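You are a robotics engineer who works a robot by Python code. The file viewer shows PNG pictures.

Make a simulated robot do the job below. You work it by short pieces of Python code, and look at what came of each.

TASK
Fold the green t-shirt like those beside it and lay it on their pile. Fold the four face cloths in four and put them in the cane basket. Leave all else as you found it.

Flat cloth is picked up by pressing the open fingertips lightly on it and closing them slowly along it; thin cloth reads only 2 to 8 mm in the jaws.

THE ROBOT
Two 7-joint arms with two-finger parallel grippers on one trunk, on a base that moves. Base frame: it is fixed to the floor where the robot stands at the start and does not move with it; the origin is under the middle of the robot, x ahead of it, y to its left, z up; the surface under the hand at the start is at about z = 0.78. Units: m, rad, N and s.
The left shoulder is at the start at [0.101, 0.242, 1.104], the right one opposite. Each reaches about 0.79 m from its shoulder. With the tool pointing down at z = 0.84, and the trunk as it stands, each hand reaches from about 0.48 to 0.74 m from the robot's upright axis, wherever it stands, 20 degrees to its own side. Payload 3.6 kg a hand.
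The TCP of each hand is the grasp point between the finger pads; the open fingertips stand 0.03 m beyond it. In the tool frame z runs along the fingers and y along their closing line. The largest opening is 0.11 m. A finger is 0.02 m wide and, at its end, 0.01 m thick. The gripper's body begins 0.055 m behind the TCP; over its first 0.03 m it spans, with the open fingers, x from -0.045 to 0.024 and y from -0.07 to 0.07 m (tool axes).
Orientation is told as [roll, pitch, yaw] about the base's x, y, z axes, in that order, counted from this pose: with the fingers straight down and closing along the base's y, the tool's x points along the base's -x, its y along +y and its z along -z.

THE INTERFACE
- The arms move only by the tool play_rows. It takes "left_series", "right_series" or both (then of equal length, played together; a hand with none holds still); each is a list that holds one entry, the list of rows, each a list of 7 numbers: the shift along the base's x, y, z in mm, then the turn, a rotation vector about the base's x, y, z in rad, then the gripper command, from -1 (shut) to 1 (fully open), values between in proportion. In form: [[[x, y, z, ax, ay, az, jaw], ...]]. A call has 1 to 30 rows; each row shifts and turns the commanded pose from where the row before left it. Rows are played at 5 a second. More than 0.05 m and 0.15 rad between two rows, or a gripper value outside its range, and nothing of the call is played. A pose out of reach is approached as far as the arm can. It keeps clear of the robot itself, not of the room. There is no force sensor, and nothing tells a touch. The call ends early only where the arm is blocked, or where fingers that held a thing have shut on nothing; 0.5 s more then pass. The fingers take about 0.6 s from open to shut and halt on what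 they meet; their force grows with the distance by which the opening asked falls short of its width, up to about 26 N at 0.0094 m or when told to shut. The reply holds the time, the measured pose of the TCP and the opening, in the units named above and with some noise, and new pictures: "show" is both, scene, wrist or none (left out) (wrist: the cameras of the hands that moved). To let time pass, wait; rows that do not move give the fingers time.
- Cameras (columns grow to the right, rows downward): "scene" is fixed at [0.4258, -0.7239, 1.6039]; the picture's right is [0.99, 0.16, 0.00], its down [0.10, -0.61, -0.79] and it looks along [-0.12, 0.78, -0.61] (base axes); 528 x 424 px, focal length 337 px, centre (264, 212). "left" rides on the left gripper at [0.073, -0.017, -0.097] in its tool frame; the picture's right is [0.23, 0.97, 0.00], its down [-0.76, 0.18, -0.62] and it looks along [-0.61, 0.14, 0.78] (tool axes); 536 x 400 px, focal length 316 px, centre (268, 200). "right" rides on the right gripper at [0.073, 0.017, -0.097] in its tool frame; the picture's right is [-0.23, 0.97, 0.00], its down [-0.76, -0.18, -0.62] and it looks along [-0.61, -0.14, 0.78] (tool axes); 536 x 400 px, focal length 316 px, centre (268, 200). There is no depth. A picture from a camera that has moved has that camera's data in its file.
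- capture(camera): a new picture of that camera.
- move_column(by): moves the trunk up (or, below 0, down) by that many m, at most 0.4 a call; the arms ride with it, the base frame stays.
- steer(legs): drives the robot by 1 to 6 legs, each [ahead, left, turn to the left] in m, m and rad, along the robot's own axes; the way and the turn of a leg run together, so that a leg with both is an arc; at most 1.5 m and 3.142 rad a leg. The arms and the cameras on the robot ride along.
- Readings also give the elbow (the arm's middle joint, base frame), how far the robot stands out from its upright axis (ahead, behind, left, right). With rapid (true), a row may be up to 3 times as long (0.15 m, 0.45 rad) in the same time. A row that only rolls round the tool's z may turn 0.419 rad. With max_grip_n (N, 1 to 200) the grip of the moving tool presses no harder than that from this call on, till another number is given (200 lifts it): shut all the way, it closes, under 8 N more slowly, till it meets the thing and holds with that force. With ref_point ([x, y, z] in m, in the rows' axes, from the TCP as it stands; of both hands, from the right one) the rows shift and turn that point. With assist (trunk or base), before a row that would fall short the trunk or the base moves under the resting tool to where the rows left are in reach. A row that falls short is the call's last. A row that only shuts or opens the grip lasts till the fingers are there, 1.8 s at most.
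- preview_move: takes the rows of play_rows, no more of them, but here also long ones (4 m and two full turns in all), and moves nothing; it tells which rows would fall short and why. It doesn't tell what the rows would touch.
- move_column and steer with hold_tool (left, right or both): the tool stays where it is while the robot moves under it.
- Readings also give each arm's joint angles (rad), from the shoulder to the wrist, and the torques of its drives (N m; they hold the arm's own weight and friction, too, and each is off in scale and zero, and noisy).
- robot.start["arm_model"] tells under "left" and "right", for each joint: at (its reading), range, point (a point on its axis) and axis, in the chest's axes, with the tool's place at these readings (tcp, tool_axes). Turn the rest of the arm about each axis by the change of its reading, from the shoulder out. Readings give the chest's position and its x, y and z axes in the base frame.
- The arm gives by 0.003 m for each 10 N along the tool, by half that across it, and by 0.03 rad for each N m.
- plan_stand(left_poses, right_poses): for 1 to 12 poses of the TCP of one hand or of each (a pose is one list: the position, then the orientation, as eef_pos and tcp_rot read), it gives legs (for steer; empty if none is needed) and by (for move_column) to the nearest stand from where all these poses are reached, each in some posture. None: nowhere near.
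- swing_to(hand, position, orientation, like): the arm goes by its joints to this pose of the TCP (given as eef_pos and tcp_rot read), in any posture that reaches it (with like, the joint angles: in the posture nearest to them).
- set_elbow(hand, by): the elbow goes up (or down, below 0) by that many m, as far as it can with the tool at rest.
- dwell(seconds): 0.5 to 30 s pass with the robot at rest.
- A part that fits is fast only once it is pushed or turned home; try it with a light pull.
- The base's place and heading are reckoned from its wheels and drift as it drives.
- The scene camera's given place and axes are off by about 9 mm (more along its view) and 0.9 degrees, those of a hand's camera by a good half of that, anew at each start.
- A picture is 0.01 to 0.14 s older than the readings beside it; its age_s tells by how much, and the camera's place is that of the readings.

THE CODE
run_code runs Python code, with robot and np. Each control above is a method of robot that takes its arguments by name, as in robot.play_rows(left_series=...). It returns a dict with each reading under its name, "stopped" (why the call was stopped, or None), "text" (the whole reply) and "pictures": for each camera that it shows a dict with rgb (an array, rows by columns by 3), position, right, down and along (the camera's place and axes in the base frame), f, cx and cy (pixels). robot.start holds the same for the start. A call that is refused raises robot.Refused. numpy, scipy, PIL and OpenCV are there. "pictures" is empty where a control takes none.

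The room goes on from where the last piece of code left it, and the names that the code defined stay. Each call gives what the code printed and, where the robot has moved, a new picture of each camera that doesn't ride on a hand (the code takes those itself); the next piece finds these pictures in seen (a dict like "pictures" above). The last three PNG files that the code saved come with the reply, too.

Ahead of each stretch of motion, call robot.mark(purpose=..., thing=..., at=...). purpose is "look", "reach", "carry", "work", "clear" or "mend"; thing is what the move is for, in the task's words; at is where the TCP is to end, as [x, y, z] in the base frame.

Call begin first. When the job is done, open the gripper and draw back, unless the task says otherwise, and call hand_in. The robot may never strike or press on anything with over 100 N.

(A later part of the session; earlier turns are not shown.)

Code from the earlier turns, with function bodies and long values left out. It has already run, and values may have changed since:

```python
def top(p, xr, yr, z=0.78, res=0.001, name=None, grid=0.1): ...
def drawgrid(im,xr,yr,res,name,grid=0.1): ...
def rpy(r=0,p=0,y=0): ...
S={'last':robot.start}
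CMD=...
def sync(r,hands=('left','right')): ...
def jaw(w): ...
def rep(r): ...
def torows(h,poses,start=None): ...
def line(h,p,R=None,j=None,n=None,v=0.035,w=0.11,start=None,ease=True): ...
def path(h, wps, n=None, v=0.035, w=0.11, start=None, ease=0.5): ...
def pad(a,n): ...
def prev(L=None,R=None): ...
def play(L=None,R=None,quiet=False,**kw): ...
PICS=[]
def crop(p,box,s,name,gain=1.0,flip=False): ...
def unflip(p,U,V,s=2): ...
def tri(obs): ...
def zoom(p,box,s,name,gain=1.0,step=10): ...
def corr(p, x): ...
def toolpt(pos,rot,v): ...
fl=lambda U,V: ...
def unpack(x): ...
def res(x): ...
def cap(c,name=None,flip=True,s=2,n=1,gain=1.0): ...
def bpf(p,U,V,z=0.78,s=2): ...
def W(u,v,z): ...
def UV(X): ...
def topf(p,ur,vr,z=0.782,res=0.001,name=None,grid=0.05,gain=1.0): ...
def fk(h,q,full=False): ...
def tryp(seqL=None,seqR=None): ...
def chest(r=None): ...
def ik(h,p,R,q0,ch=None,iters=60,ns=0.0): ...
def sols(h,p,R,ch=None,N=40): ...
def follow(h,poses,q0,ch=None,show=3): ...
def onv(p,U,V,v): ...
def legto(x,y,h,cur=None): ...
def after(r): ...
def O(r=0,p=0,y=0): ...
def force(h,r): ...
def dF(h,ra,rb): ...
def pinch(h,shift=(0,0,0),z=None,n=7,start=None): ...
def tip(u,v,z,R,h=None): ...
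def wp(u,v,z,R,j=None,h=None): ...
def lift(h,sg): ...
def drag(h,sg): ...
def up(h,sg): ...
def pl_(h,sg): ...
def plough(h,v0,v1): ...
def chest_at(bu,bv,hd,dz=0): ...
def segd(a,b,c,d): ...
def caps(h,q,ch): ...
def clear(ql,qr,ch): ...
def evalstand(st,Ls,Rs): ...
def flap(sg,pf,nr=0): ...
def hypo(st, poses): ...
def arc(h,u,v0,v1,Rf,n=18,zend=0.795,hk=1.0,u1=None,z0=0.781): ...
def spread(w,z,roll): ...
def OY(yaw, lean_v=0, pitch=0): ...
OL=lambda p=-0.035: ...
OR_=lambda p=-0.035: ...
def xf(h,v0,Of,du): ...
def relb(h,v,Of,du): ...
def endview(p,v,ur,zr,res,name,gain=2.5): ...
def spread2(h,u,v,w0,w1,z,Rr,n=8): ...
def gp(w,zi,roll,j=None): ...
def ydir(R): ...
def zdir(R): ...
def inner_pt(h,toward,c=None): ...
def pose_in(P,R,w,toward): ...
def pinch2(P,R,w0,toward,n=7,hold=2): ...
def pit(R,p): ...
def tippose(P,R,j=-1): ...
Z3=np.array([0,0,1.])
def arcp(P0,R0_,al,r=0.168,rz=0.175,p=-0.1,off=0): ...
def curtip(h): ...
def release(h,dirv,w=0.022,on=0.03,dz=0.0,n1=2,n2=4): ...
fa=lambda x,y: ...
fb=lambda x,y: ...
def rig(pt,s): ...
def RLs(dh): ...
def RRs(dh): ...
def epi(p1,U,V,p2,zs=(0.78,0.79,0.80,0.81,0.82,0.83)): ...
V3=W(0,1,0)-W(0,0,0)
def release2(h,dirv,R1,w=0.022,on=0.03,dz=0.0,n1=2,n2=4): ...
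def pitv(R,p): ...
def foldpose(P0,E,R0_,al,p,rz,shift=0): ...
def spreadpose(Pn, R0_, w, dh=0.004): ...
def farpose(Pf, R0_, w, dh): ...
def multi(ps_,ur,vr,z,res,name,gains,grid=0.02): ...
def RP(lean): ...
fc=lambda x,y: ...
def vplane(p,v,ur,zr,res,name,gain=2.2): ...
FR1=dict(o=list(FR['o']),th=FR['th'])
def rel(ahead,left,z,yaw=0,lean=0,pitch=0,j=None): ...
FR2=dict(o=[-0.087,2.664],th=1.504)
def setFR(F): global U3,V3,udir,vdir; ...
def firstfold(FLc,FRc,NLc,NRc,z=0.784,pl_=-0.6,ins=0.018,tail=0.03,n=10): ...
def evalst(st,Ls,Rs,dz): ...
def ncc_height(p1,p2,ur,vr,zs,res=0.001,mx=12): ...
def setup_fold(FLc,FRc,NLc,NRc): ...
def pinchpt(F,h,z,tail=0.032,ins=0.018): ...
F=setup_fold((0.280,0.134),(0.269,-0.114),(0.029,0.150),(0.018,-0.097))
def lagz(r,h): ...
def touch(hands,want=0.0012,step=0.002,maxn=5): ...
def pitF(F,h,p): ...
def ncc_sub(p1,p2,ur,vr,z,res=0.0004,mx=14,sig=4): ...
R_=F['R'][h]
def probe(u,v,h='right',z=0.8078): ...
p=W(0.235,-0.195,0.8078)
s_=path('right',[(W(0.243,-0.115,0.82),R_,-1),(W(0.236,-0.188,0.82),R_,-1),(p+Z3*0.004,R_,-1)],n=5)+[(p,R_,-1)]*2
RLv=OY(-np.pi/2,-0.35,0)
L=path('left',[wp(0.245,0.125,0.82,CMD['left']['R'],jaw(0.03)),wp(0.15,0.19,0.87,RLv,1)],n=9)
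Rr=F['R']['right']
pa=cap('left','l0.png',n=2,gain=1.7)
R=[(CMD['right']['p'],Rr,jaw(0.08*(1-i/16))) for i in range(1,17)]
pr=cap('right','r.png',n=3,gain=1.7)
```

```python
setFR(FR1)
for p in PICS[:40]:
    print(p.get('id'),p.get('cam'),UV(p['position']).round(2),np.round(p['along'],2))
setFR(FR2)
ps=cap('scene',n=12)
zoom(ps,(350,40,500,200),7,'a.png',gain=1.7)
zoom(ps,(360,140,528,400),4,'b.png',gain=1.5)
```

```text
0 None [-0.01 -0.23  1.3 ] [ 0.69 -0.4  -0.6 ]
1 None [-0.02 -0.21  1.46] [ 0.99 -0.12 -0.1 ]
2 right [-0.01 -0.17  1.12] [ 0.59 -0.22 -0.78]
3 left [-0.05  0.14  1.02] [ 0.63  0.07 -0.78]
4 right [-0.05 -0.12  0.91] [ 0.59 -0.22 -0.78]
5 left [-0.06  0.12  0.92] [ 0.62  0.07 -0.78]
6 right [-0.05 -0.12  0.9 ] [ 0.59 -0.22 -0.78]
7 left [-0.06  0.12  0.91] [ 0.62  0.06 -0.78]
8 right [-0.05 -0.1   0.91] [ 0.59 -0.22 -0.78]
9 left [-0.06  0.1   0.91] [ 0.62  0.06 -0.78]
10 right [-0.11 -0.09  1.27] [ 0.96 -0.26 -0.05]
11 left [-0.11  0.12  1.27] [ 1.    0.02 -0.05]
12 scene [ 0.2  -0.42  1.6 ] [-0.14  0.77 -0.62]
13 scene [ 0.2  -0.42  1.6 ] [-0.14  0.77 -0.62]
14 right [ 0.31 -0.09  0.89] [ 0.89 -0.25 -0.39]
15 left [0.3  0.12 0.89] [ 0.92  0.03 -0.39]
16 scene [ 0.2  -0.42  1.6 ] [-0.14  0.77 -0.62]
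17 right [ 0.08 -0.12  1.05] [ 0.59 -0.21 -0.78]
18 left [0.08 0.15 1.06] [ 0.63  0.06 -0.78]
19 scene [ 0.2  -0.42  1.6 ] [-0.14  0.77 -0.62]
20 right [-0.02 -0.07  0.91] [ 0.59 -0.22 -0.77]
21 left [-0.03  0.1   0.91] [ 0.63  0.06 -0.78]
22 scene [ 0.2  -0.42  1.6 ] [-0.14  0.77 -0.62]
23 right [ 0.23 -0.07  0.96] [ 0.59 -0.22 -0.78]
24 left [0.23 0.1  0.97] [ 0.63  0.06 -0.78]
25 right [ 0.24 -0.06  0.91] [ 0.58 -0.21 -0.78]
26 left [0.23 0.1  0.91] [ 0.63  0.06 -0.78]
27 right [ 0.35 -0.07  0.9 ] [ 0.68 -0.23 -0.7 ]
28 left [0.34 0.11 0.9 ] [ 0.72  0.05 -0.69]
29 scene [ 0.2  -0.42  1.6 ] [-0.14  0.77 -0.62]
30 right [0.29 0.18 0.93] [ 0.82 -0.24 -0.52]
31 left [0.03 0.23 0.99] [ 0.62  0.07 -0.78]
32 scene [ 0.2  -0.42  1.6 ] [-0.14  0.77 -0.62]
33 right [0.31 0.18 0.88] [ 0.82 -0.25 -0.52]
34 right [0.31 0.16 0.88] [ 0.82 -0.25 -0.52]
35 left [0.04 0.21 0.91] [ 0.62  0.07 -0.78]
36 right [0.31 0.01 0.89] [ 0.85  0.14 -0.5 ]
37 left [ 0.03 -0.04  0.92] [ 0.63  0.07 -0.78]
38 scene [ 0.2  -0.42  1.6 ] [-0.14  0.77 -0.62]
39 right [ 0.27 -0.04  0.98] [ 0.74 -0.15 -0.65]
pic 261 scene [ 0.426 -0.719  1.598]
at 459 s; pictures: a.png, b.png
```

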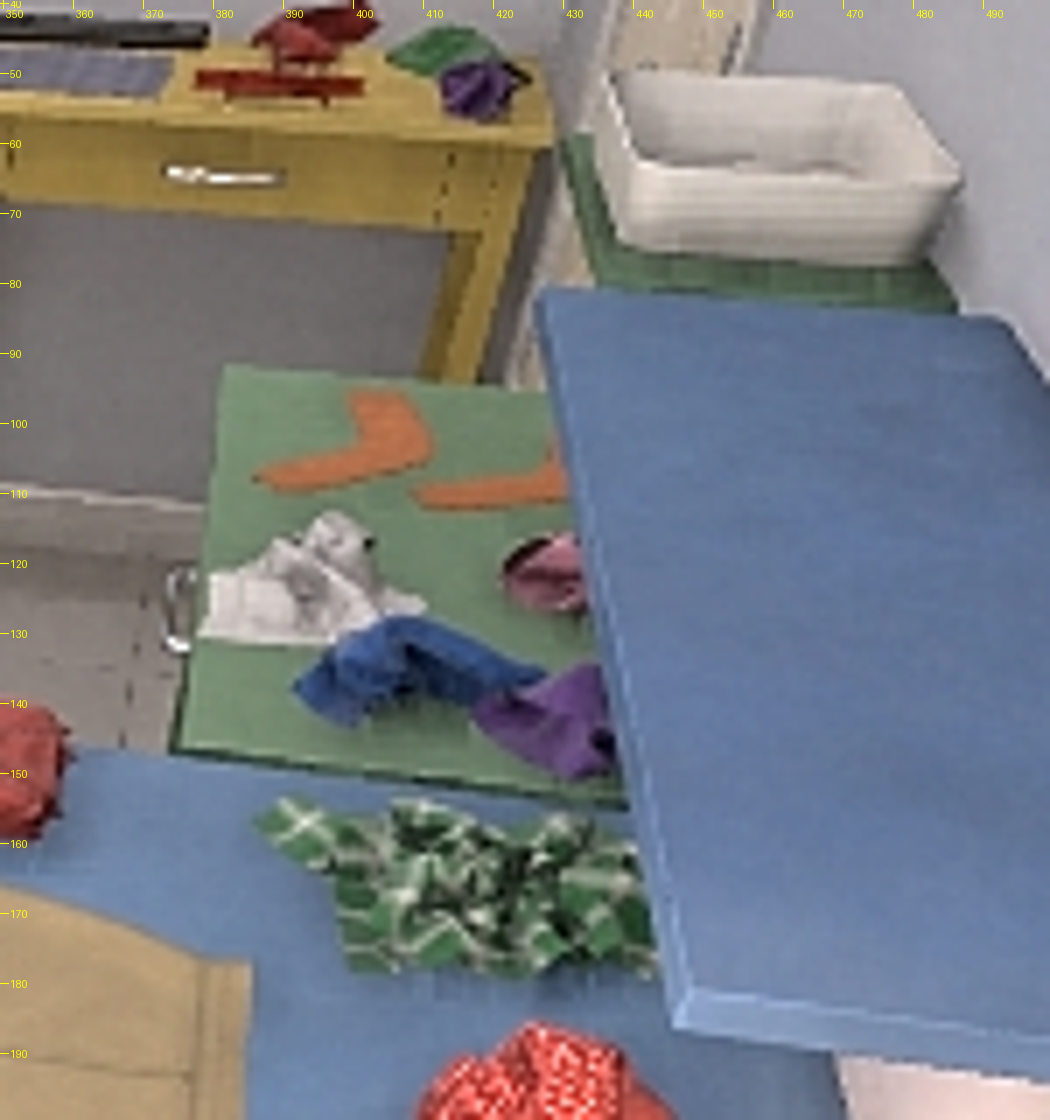

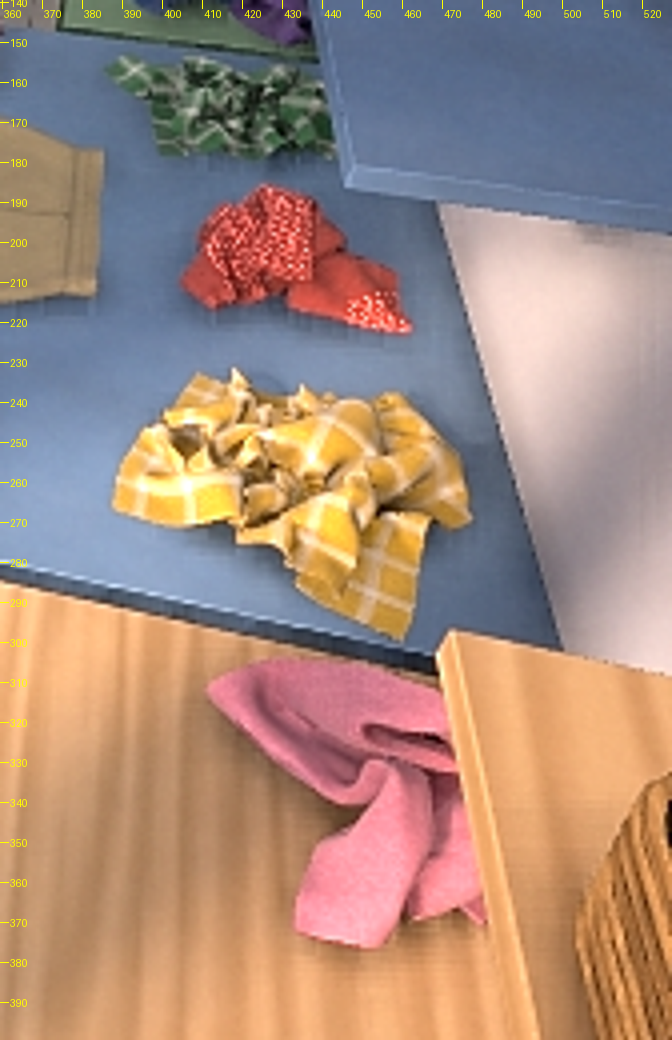

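```python
import time, inspect
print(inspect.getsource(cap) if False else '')
from PIL import Image
for c in ['scene','left','right']:
    r=robot.capture(camera=c)
    p=r['pictures'][c]
    Image.fromarray(p['rgb']).resize((p['rgb'].shape[1]*2,p['rgb'].shape[0]*2),Image.LANCZOS).save(f'/tmp/now_{c}.png')
print(r['text'])
print(len(PICS), type(PICS))
```

```text

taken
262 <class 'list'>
at 459 s; pictures: now_scene.png, now_left.png, now_right.png
```

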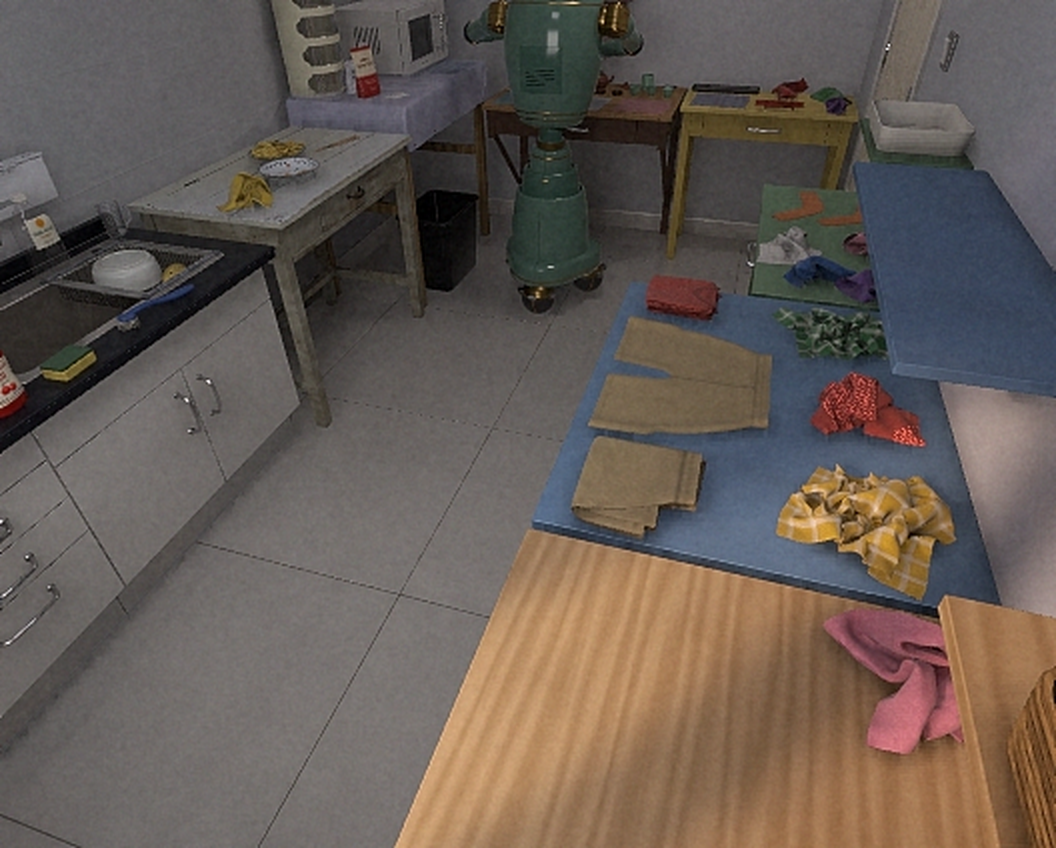

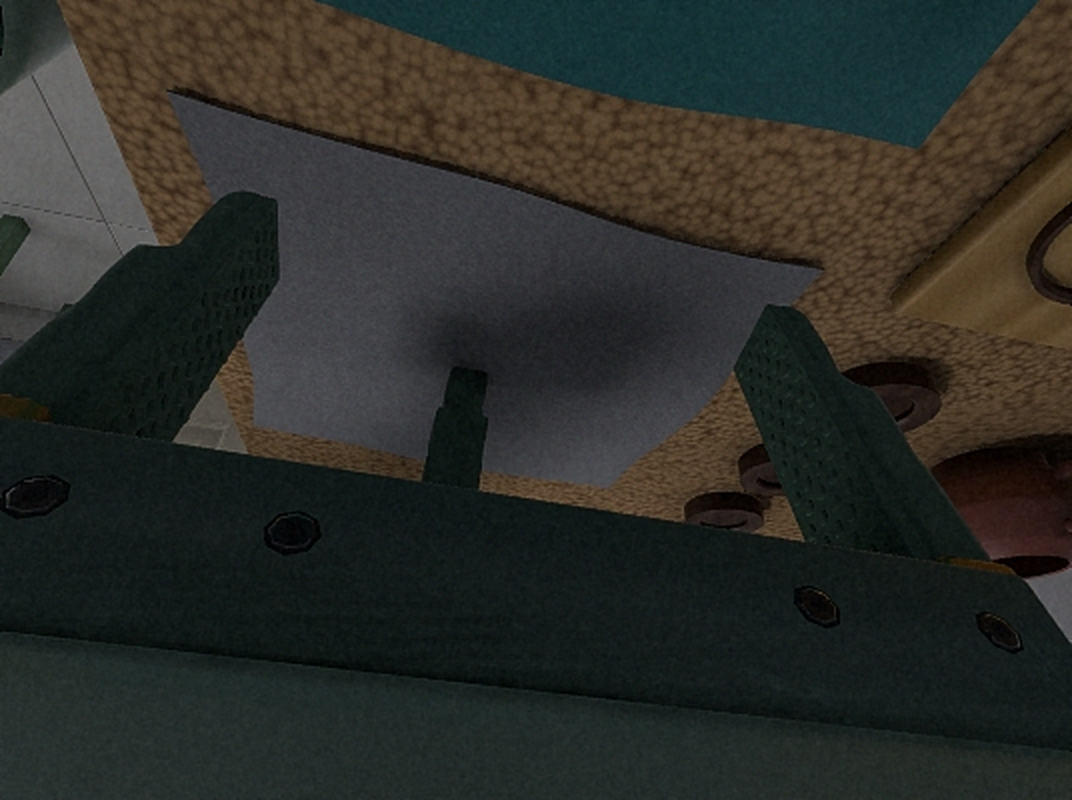

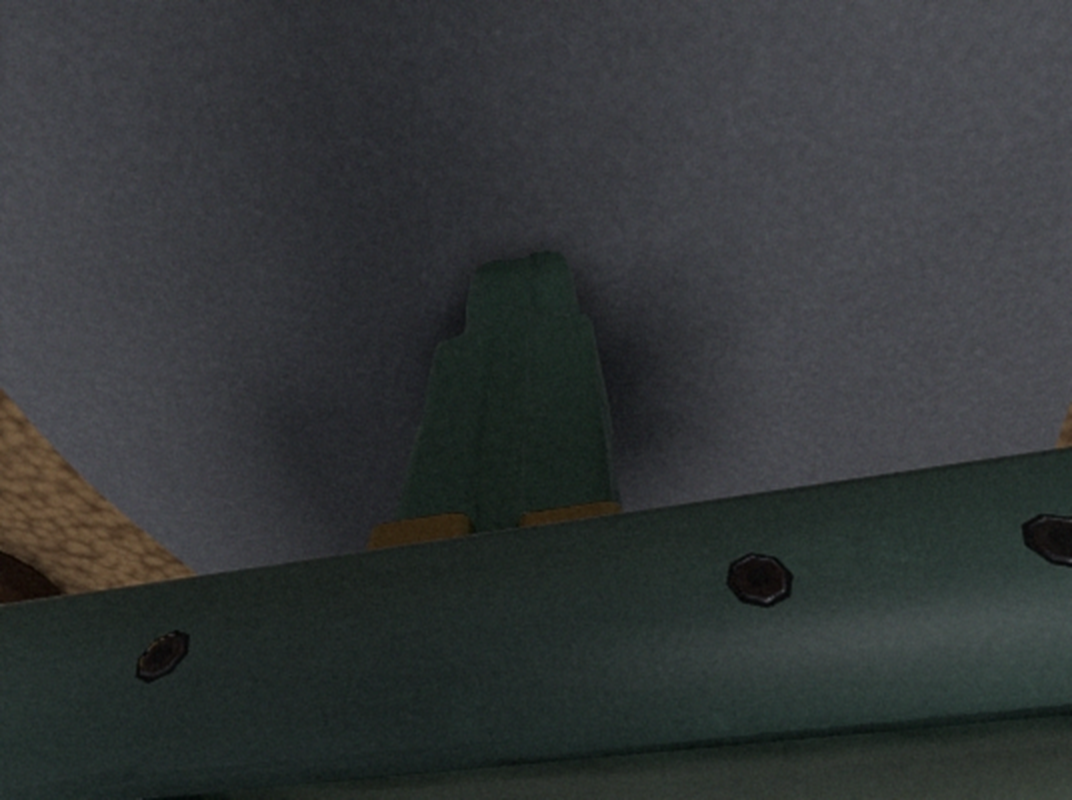

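```python
for i,p in enumerate(PICS[:60]):
    print(i,np.round(p['position'],2),np.round(p['along'],2))
def sheet(ids,name,gain=1.3,cols=3):
    ims=[]
    from PIL import ImageDraw
    for i in ids:
        a=np.clip(PICS[i]['rgb'].astype(float)*gain,0,255).astype(np.uint8)
        im=Image.fromarray(a).resize((536,400)); ImageDraw.Draw(im).text((5,5),str(i),fill=(255,255,0)); ims.append(im)
    rows=(len(ims)+cols-1)//cols
    S_=Image.new('RGB',(536*cols,400*rows))
    for k,im in enumerate(ims): S_.paste(im,((k%cols)*536,(k//cols)*400))
    S_.save(name)
sheet(range(0,9),'/tmp/s1.png'); sheet(range(9,18),'/tmp/s2.png')
```

```text
0 [ 0.25 -0.5   1.3 ] [ 0.69 -0.4  -0.6 ]
1 [ 0.24 -0.49  1.46] [ 0.99 -0.12 -0.1 ]
2 [ 0.25 -0.44  1.12] [ 0.59 -0.22 -0.78]
3 [ 0.25 -0.13  1.02] [ 0.63  0.07 -0.78]
4 [ 0.21 -0.39  0.91] [ 0.59 -0.22 -0.78]
5 [ 0.24 -0.15  0.92] [ 0.62  0.07 -0.78]
6 [ 0.21 -0.39  0.9 ] [ 0.59 -0.22 -0.78]
7 [ 0.24 -0.15  0.91] [ 0.62  0.06 -0.78]
8 [ 0.21 -0.37  0.91] [ 0.59 -0.22 -0.78]
9 [ 0.24 -0.17  0.91] [ 0.62  0.06 -0.78]
10 [ 0.16 -0.35  1.27] [ 0.96 -0.26 -0.05]
11 [ 0.18 -0.15  1.27] [ 1.    0.02 -0.05]
12 [ 0.43 -0.72  1.6 ] [-0.14  0.77 -0.62]
13 [ 0.43 -0.72  1.6 ] [-0.14  0.77 -0.62]
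14 [ 0.58 -0.4   0.89] [ 0.89 -0.25 -0.39]
15 [ 0.59 -0.2   0.89] [ 0.92  0.03 -0.39]
16 [ 0.43 -0.72  1.6 ] [-0.14  0.77 -0.62]
17 [ 0.35 -0.41  1.05] [ 0.59 -0.21 -0.78]
18 [ 0.38 -0.14  1.06] [ 0.63  0.06 -0.78]
19 [ 0.43 -0.72  1.6 ] [-0.14  0.77 -0.62]
20 [ 0.25 -0.34  0.91] [ 0.59 -0.22 -0.77]
21 [ 0.26 -0.18  0.91] [ 0.63  0.06 -0.78]
22 [ 0.43 -0.72  1.6 ] [-0.14  0.77 -0.62]
23 [ 0.5  -0.38  0.96] [ 0.59 -0.22 -0.78]
24 [ 0.52 -0.2   0.97] [ 0.63  0.06 -0.78]
25 [ 0.51 -0.36  0.91] [ 0.58 -0.21 -0.78]
26 [ 0.53 -0.21  0.91] [ 0.63  0.06 -0.78]
27 [ 0.62 -0.39  0.9 ] [ 0.68 -0.23 -0.7 ]
28 [ 0.63 -0.21  0.9 ] [ 0.72  0.05 -0.69]
29 [ 0.43 -0.72  1.6 ] [-0.14  0.77 -0.62]
30 [ 0.59 -0.13  0.93] [ 0.82 -0.24 -0.52]
31 [ 0.34 -0.06  0.99] [ 0.62  0.07 -0.78]
32 [ 0.43 -0.72  1.6 ] [-0.14  0.77 -0.62]
33 [ 0.61 -0.14  0.88] [ 0.82 -0.25 -0.52]
34 [ 0.61 -0.16  0.88] [ 0.82 -0.25 -0.52]
35 [ 0.34 -0.07  0.91] [ 0.62  0.07 -0.78]
36 [ 0.59 -0.3   0.89] [ 0.85  0.14 -0.5 ]
37 [ 0.3  -0.32  0.92] [ 0.63  0.07 -0.78]
38 [ 0.43 -0.72  1.6 ] [-0.14  0.77 -0.62]
39 [ 0.54 -0.35  0.98] [ 0.74 -0.15 -0.65]
40 [ 0.33 -0.3   1.01] [ 0.62  0.06 -0.78]
41 [ 0.43 -0.72  1.6 ] [-0.14  0.77 -0.62]
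42 [ 0.27 -0.44  0.99] [ 0.58 -0.23 -0.78]
43 [ 0.52 -0.46  0.93] [ 0.85  0.02 -0.52]
44 [ 0.28 -0.43  0.91] [ 0.59 -0.22 -0.78]
45 [ 0.28 -0.42  0.91] [ 0.59 -0.22 -0.78]
46 [ 0.56 -0.44  0.88] [ 0.86  0.03 -0.52]
47 [ 0.32 -0.23  0.92] [ 0.59 -0.22 -0.78]
48 [ 0.58 -0.32  0.89] [ 0.8  -0.35 -0.49]
49 [ 0.43 -0.72  1.6 ] [-0.14  0.77 -0.62]
50 [ 0.31 -0.28  0.92] [ 0.59 -0.22 -0.78]
51 [ 0.58 -0.33  0.88] [ 0.8  -0.35 -0.5 ]
52 [ 0.43 -0.72  1.6 ] [-0.14  0.77 -0.62]
53 [ 0.29 -0.4   0.97] [ 0.59 -0.22 -0.78]
54 [ 0.58 -0.33  0.88] [ 0.8  -0.35 -0.5 ]
55 [ 0.43 -0.72  1.6 ] [-0.14  0.77 -0.62]
56 [ 0.31 -0.28  0.93] [ 0.59 -0.22 -0.78]
57 [ 0.43 -0.72  1.6 ] [-0.14  0.77 -0.62]
58 [ 0.28 -0.29  1.03] [ 0.59 -0.22 -0.78]
59 [ 0.5  -0.24  1.01] [ 0.7   0.05 -0.71]
at 459 s; pictures: s1.png, s2.png
```

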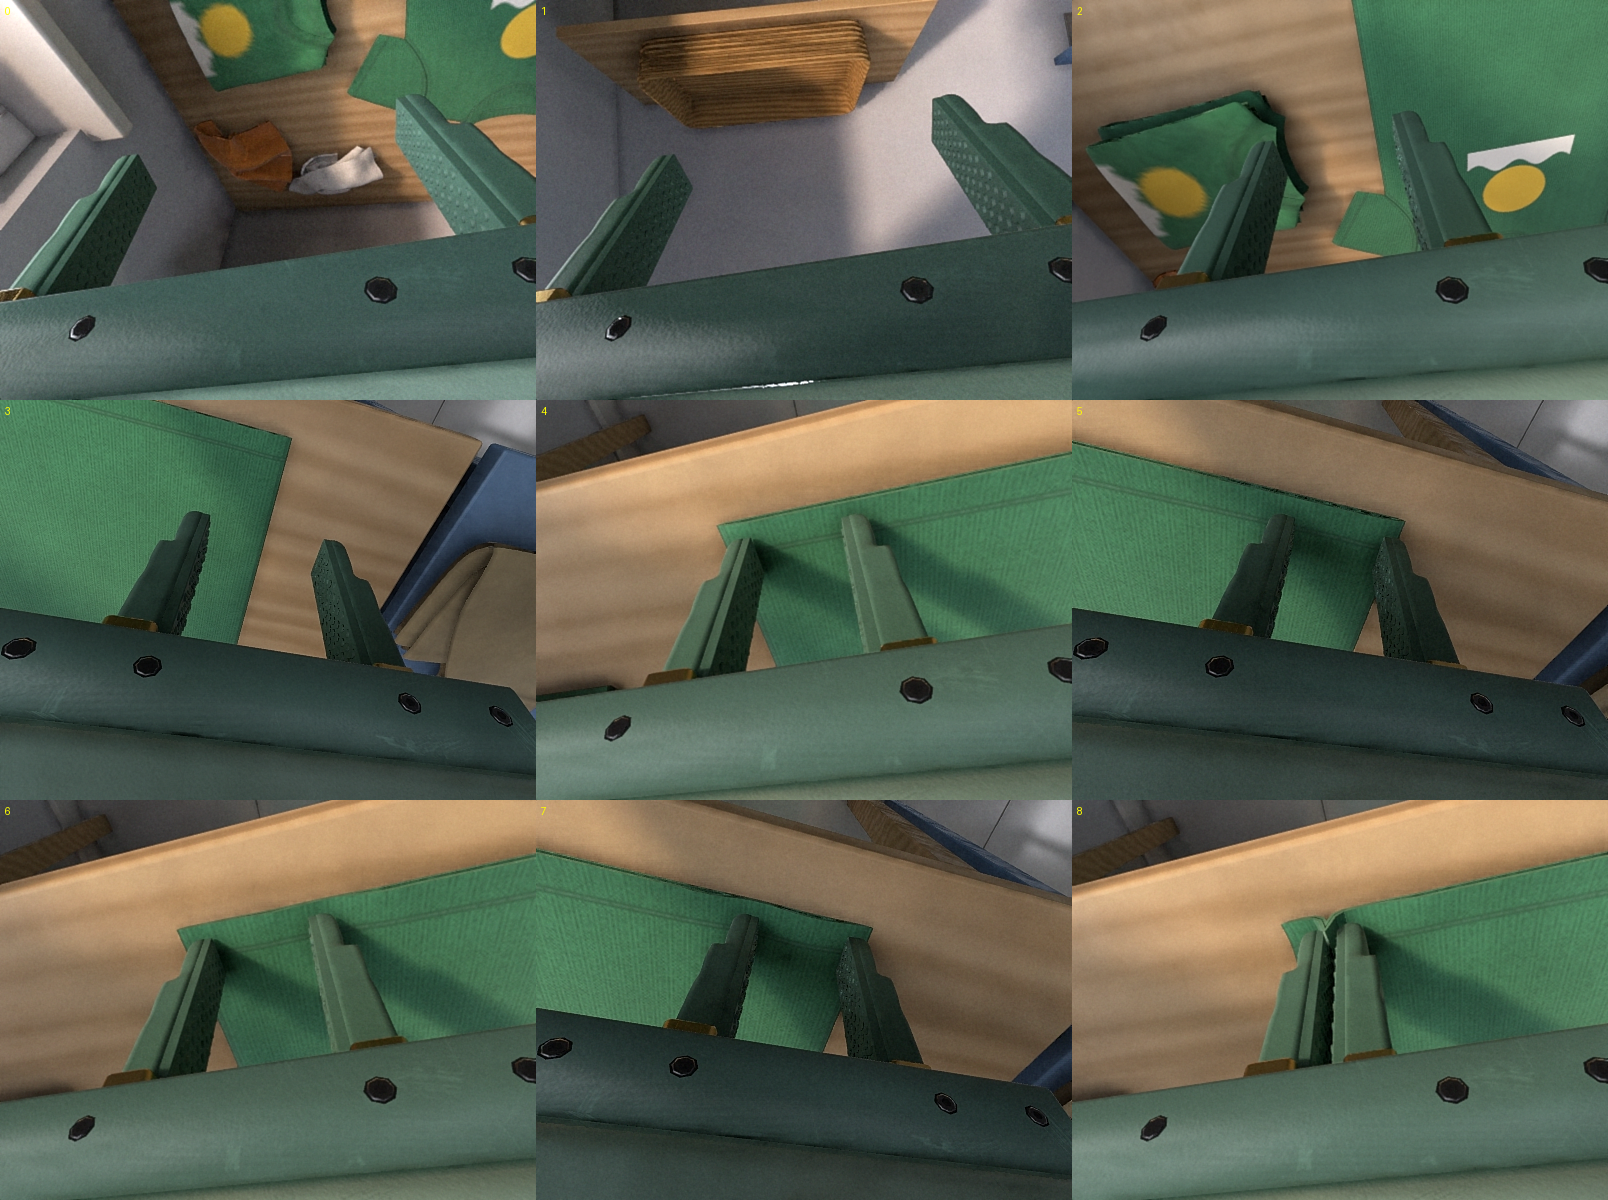

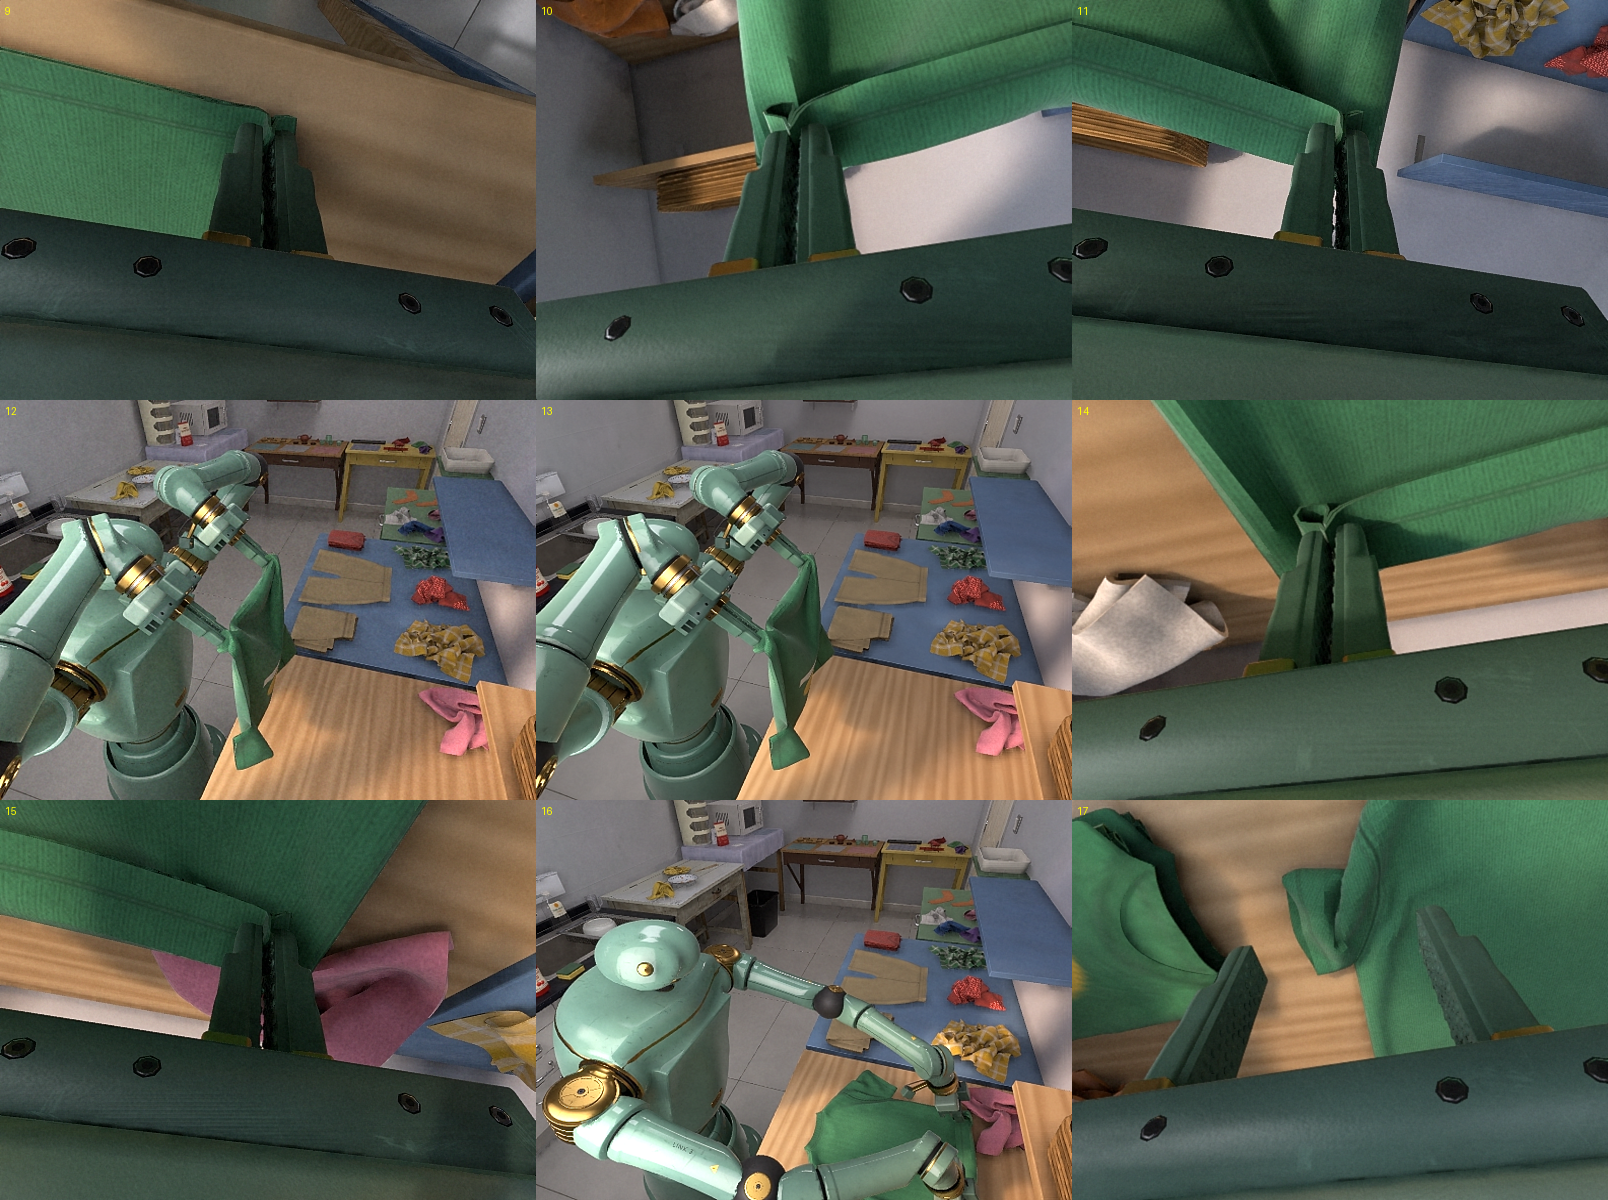

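```python
def zz(i,box,s=4,gain=1.5,rot=0):
    a=np.clip((PICS[i]['rgb'].astype(float)/255)**0.8*255*gain,0,255).astype(np.uint8)
    im=Image.fromarray(a).crop(box); im=im.resize((im.width*s,im.height*s),Image.BICUBIC)
    return im.rotate(rot,expand=True)
zz(0,(170,90,450,240),5,1.2,180).save('/tmp/z1.png')
# which pictures see the back of the table
setFR(FR1)
pts=[W(0.55,v,0.80) for v in (-0.5,-0.3,-0.1,0.05,0.2)]
for i,p in enumerate(PICS[:231]):
    if p['position'][2]>1.55: continue
    vis=[]
    for P in pts:
        d=np.array(P)-p['position']; z=d@p['along']
        x=p['cx']+p['f']*(d@p['right'])/z; y=p['cy']+p['f']*(d@p['down'])/z
        vis.append(int(z>0 and 0<x<536 and 0<y<260))
    if sum(vis)>=2: print(i,vis,np.round(p['position'],2))
```

```text
0 [1, 1, 1, 1, 0] [ 0.25 -0.5   1.3 ]
10 [1, 1, 0, 0, 0] [ 0.16 -0.35  1.27]
14 [0, 1, 1, 1, 0] [ 0.58 -0.4   0.89]
15 [0, 0, 0, 1, 1] [ 0.59 -0.2   0.89]
30 [0, 0, 0, 1, 1] [ 0.59 -0.13  0.93]
39 [0, 0, 1, 1, 1] [ 0.54 -0.35  0.98]
43 [0, 1, 1, 0, 0] [ 0.52 -0.46  0.93]
48 [0, 1, 1, 0, 0] [ 0.58 -0.32  0.89]
51 [0, 1, 1, 0, 0] [ 0.58 -0.33  0.88]
54 [0, 1, 1, 0, 0] [ 0.58 -0.33  0.88]
73 [0, 0, 1, 1, 0] [ 0.51 -0.43  1.01]
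74 [0, 0, 0, 1, 1] [ 0.58 -0.07  1.01]
84 [1, 1, 1, 1, 0] [0.56 0.01 0.91]
86 [1, 1, 1, 1, 0] [0.56 0.01 0.91]
88 [1, 1, 1, 1, 0] [0.56 0.01 0.91]
90 [1, 1, 0, 0, 0] [ 0.47 -0.2   0.93]
92 [1, 1, 0, 0, 0] [ 0.47 -0.2   0.93]
93 [1, 1, 0, 0, 0] [ 0.47 -0.2   0.93]
95 [1, 1, 0, 0, 0] [ 0.47 -0.2   0.93]
97 [1, 1, 1, 1, 0] [0.52 0.07 0.95]
100 [1, 1, 1, 1, 0] [0.52 0.07 0.95]
102 [1, 1, 1, 1, 0] [0.52 0.07 0.95]
106 [1, 1, 1, 1, 0] [0.52 0.07 0.95]
109 [1, 1, 1, 1, 0] [0.52 0.07 0.95]
111 [1, 1, 1, 1, 0] [0.52 0.07 0.95]
113 [0, 0, 1, 1, 0] [0.53 0.15 1.02]
115 [0, 0, 1, 1, 0] [0.53 0.15 1.02]
117 [0, 0, 1, 1, 0] [0.53 0.15 1.02]
121 [0, 0, 1, 1, 0] [0.53 0.15 1.02]
122 [0, 0, 1, 1, 0] [0.53 0.15 1.02]
135 [0, 0, 1, 1, 0] [ 0.49 -0.11  1.07]
136 [0, 0, 0, 1, 1] [ 0.51 -0.41  1.06]
138 [0, 0, 0, 1, 1] [ 0.63 -0.11  0.89]
141 [0, 0, 0, 1, 1] [0.59 0.01 1.05]
144 [0, 0, 0, 1, 1] [0.59 0.01 1.05]
151 [0, 0, 1, 1, 0] [ 0.61 -0.17  0.98]
152 [0, 0, 1, 1, 0] [ 0.58 -0.5   0.98]
174 [0, 0, 1, 1, 0] [ 0.63 -0.17  0.89]
175 [0, 0, 1, 1, 0] [ 0.6  -0.48  0.89]
177 [0, 0, 1, 1, 0] [ 0.63 -0.07  1.01]
180 [0, 0, 1, 1, 0] [ 0.63 -0.07  1.01]
195 [0, 0, 0, 1, 1] [ 0.57 -0.38  1.12]
199 [0, 0, 1, 1, 0] [0.51 0.06 0.99]
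200 [0, 0, 1, 1, 0] [0.51 0.06 0.99]
203 [1, 1, 1, 0, 0] [ 0.49 -0.07  0.97]
205 [1, 1, 1, 0, 0] [ 0.49 -0.07  0.97]
at 459 s; pictures: z1.png
```

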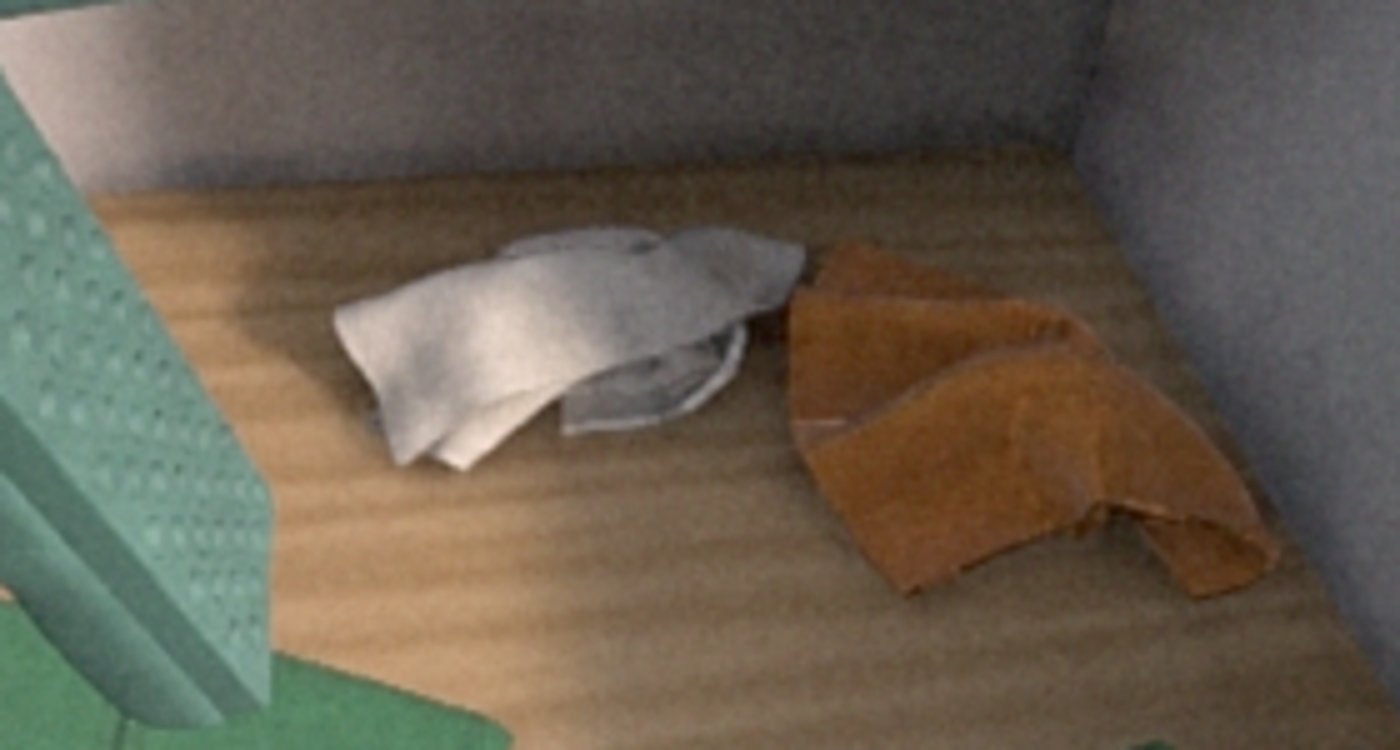

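```python
def sheet(ids,name,gain=1.3,cols=3,rot=0,gam=0.8):
    ims=[]
    from PIL import ImageDraw
    for i in ids:
        a=np.clip((PICS[i]['rgb'].astype(float)/255)**gam*255*gain,0,255).astype(np.uint8)
        im=Image.fromarray(a).resize((536,400)).rotate(rot); ImageDraw.Draw(im).text((5,5),str(i),fill=(255,255,0)); ims.append(im)
    rows=(len(ims)+cols-1)//cols
    S_=Image.new('RGB',(536*cols,400*rows))
    for k,im in enumerate(ims): S_.paste(im,((k%cols)*536,(k//cols)*400))
    S_.save(name)
sheet([14,15,30,39,43,48,73,74,84],'/tmp/s1.png',1.1,rot=180); sheet([97,113,135,136,141,195,199,203,207],'/tmp/s2.png',1.1,rot=180)
```

```text
at 459 s; pictures: s1.png, s2.png
```

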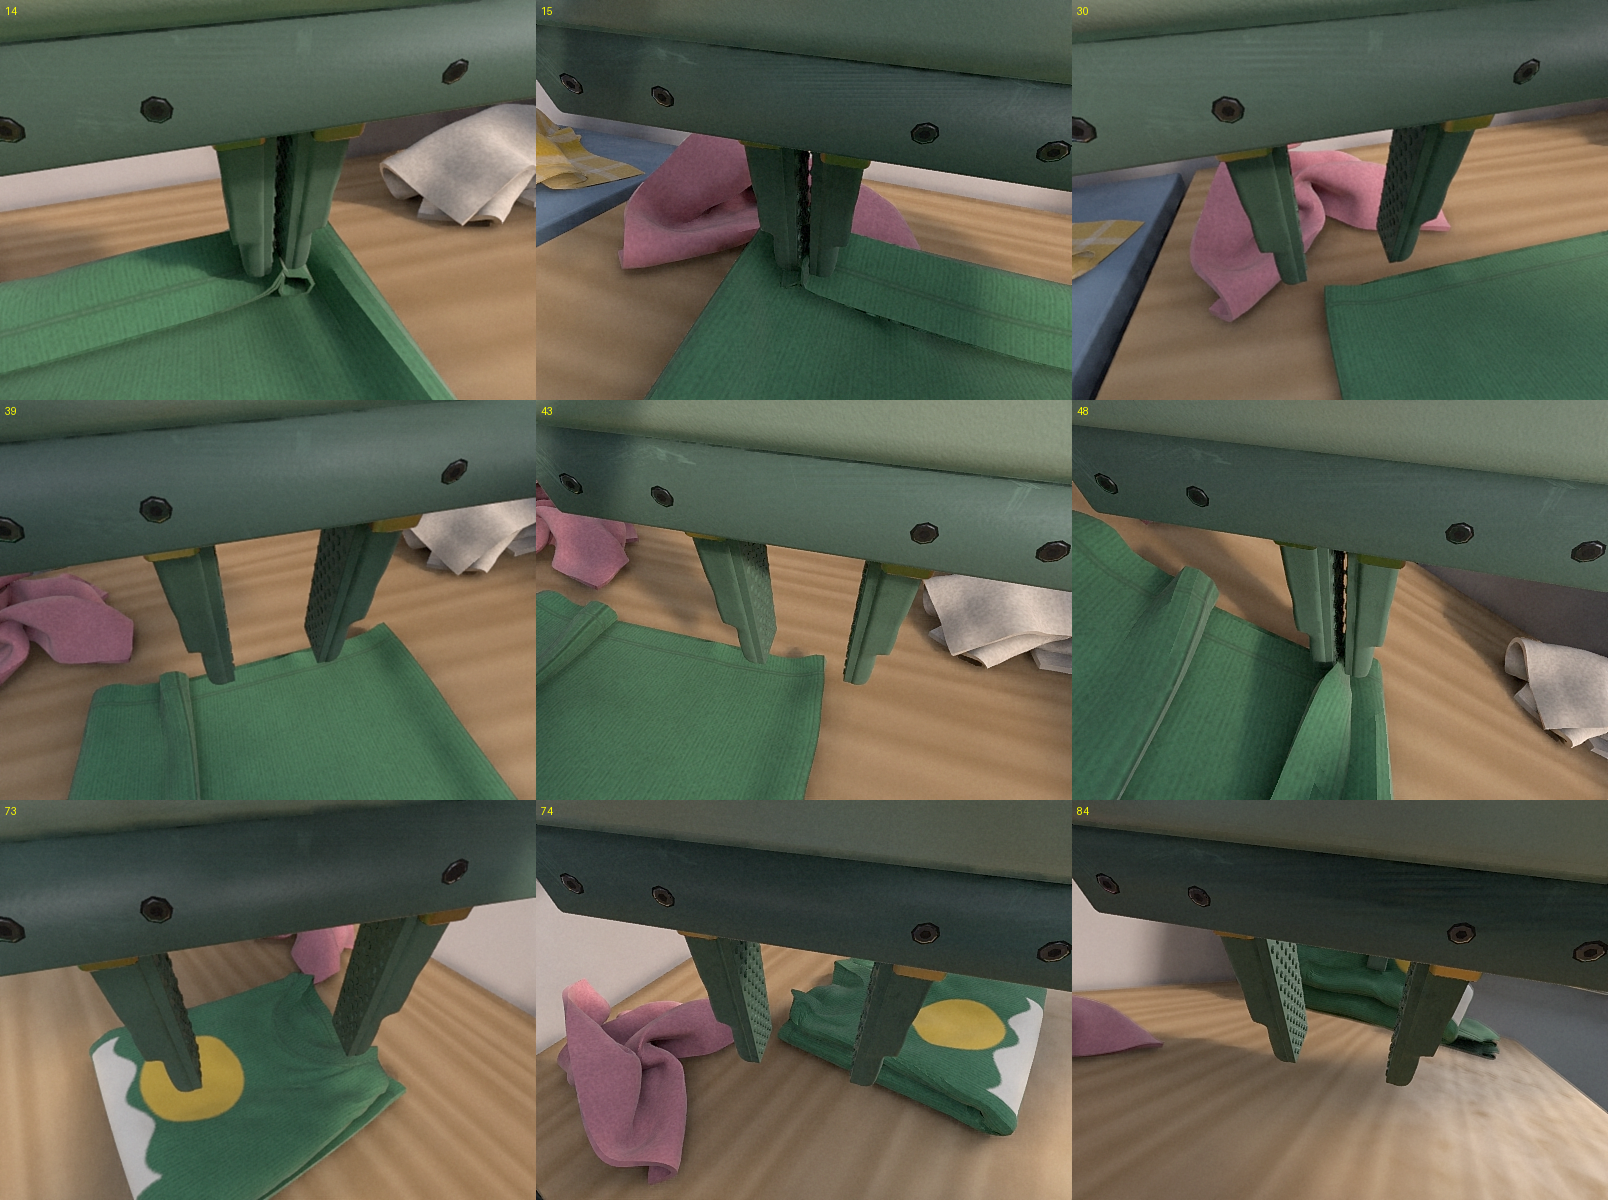

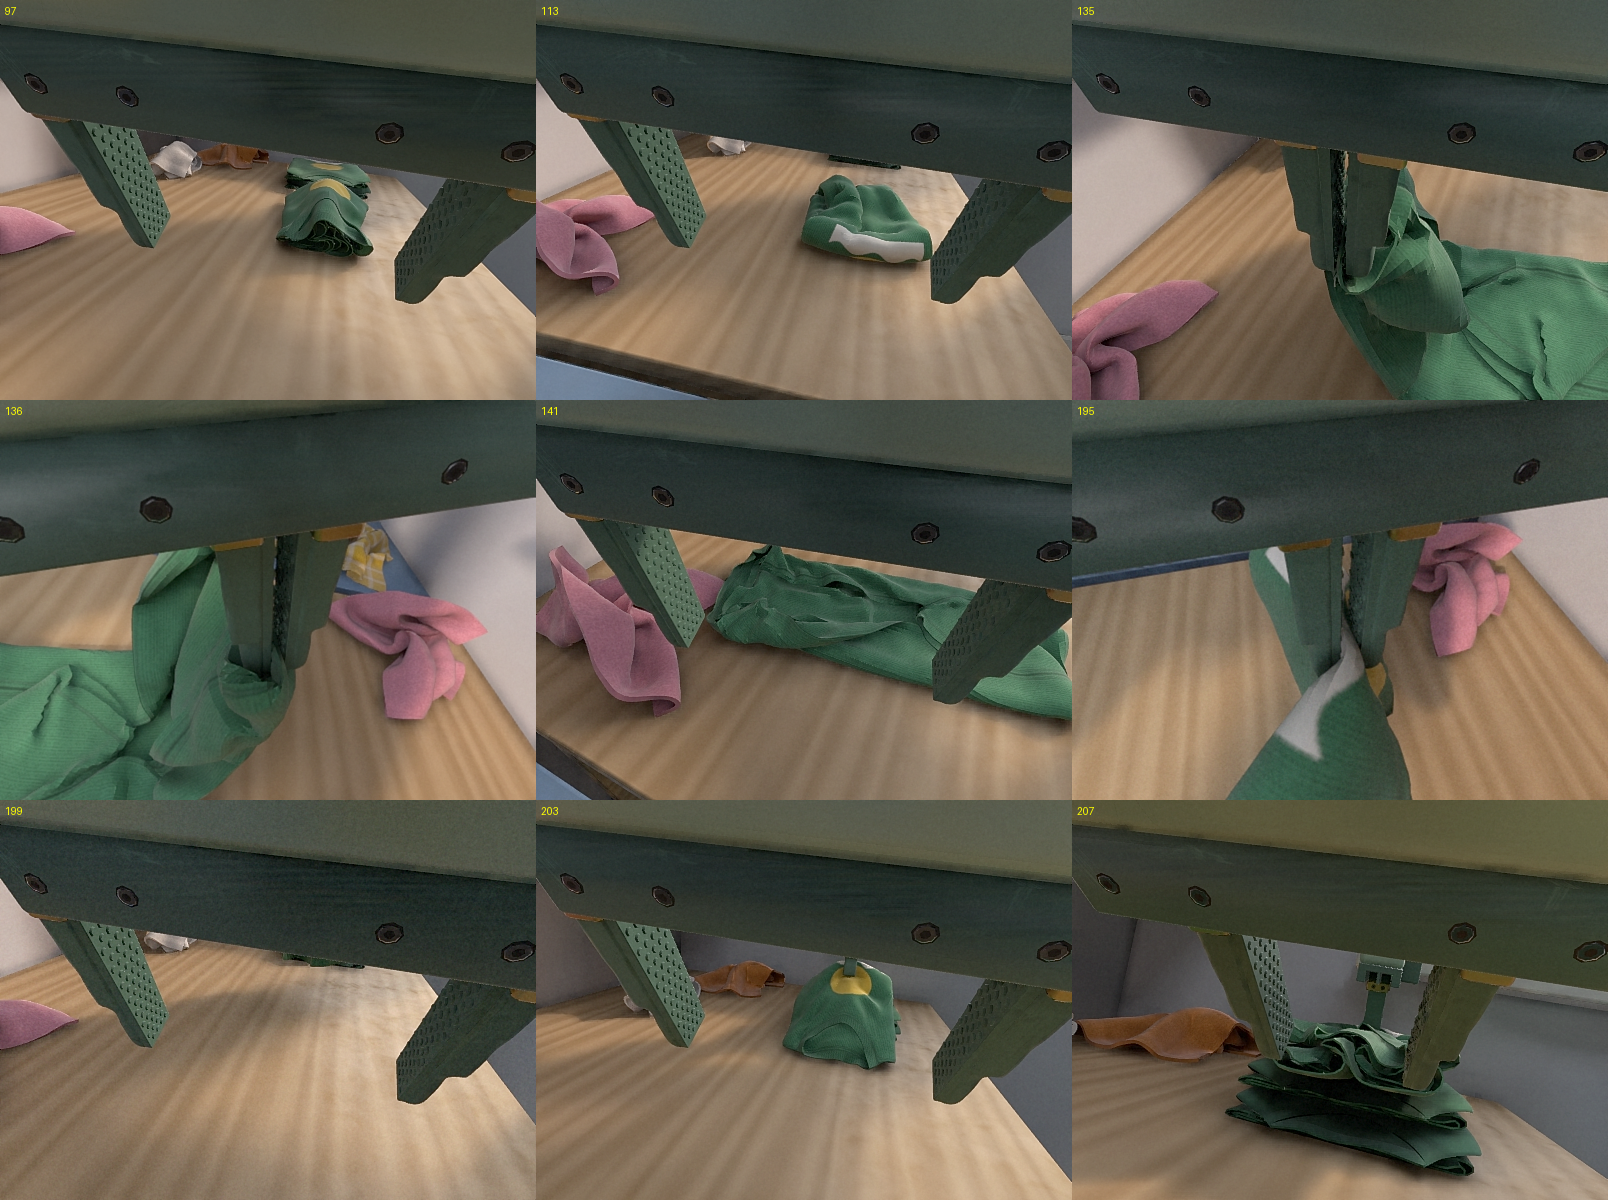

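```python
st=robot.start
print(st['pictures'].keys())
for c,p in st['pictures'].items():
    a=np.clip((p['rgb'].astype(float)/255)**0.8*255*1.1,0,255).astype(np.uint8)
    im=Image.fromarray(a); im=im.resize((im.width*3,im.height*3),Image.BICUBIC)
    if c!='scene': im=im.rotate(180)
    im.save(f'/tmp/st_{c}.png'); print(c,np.round(p['position'],2),np.round(p['along'],2))
```

```text
dict_keys(['scene', 'right', 'left'])
scene [ 0.43 -0.72  1.6 ] [-0.12  0.78 -0.61]
right [ 0.24 -0.43  0.99] [ 0.61 -0.14 -0.78]
left [ 0.33 -0.08  1.02] [ 0.61  0.15 -0.78]
at 459 s; pictures: st_scene.png, st_right.png, st_left.png
```

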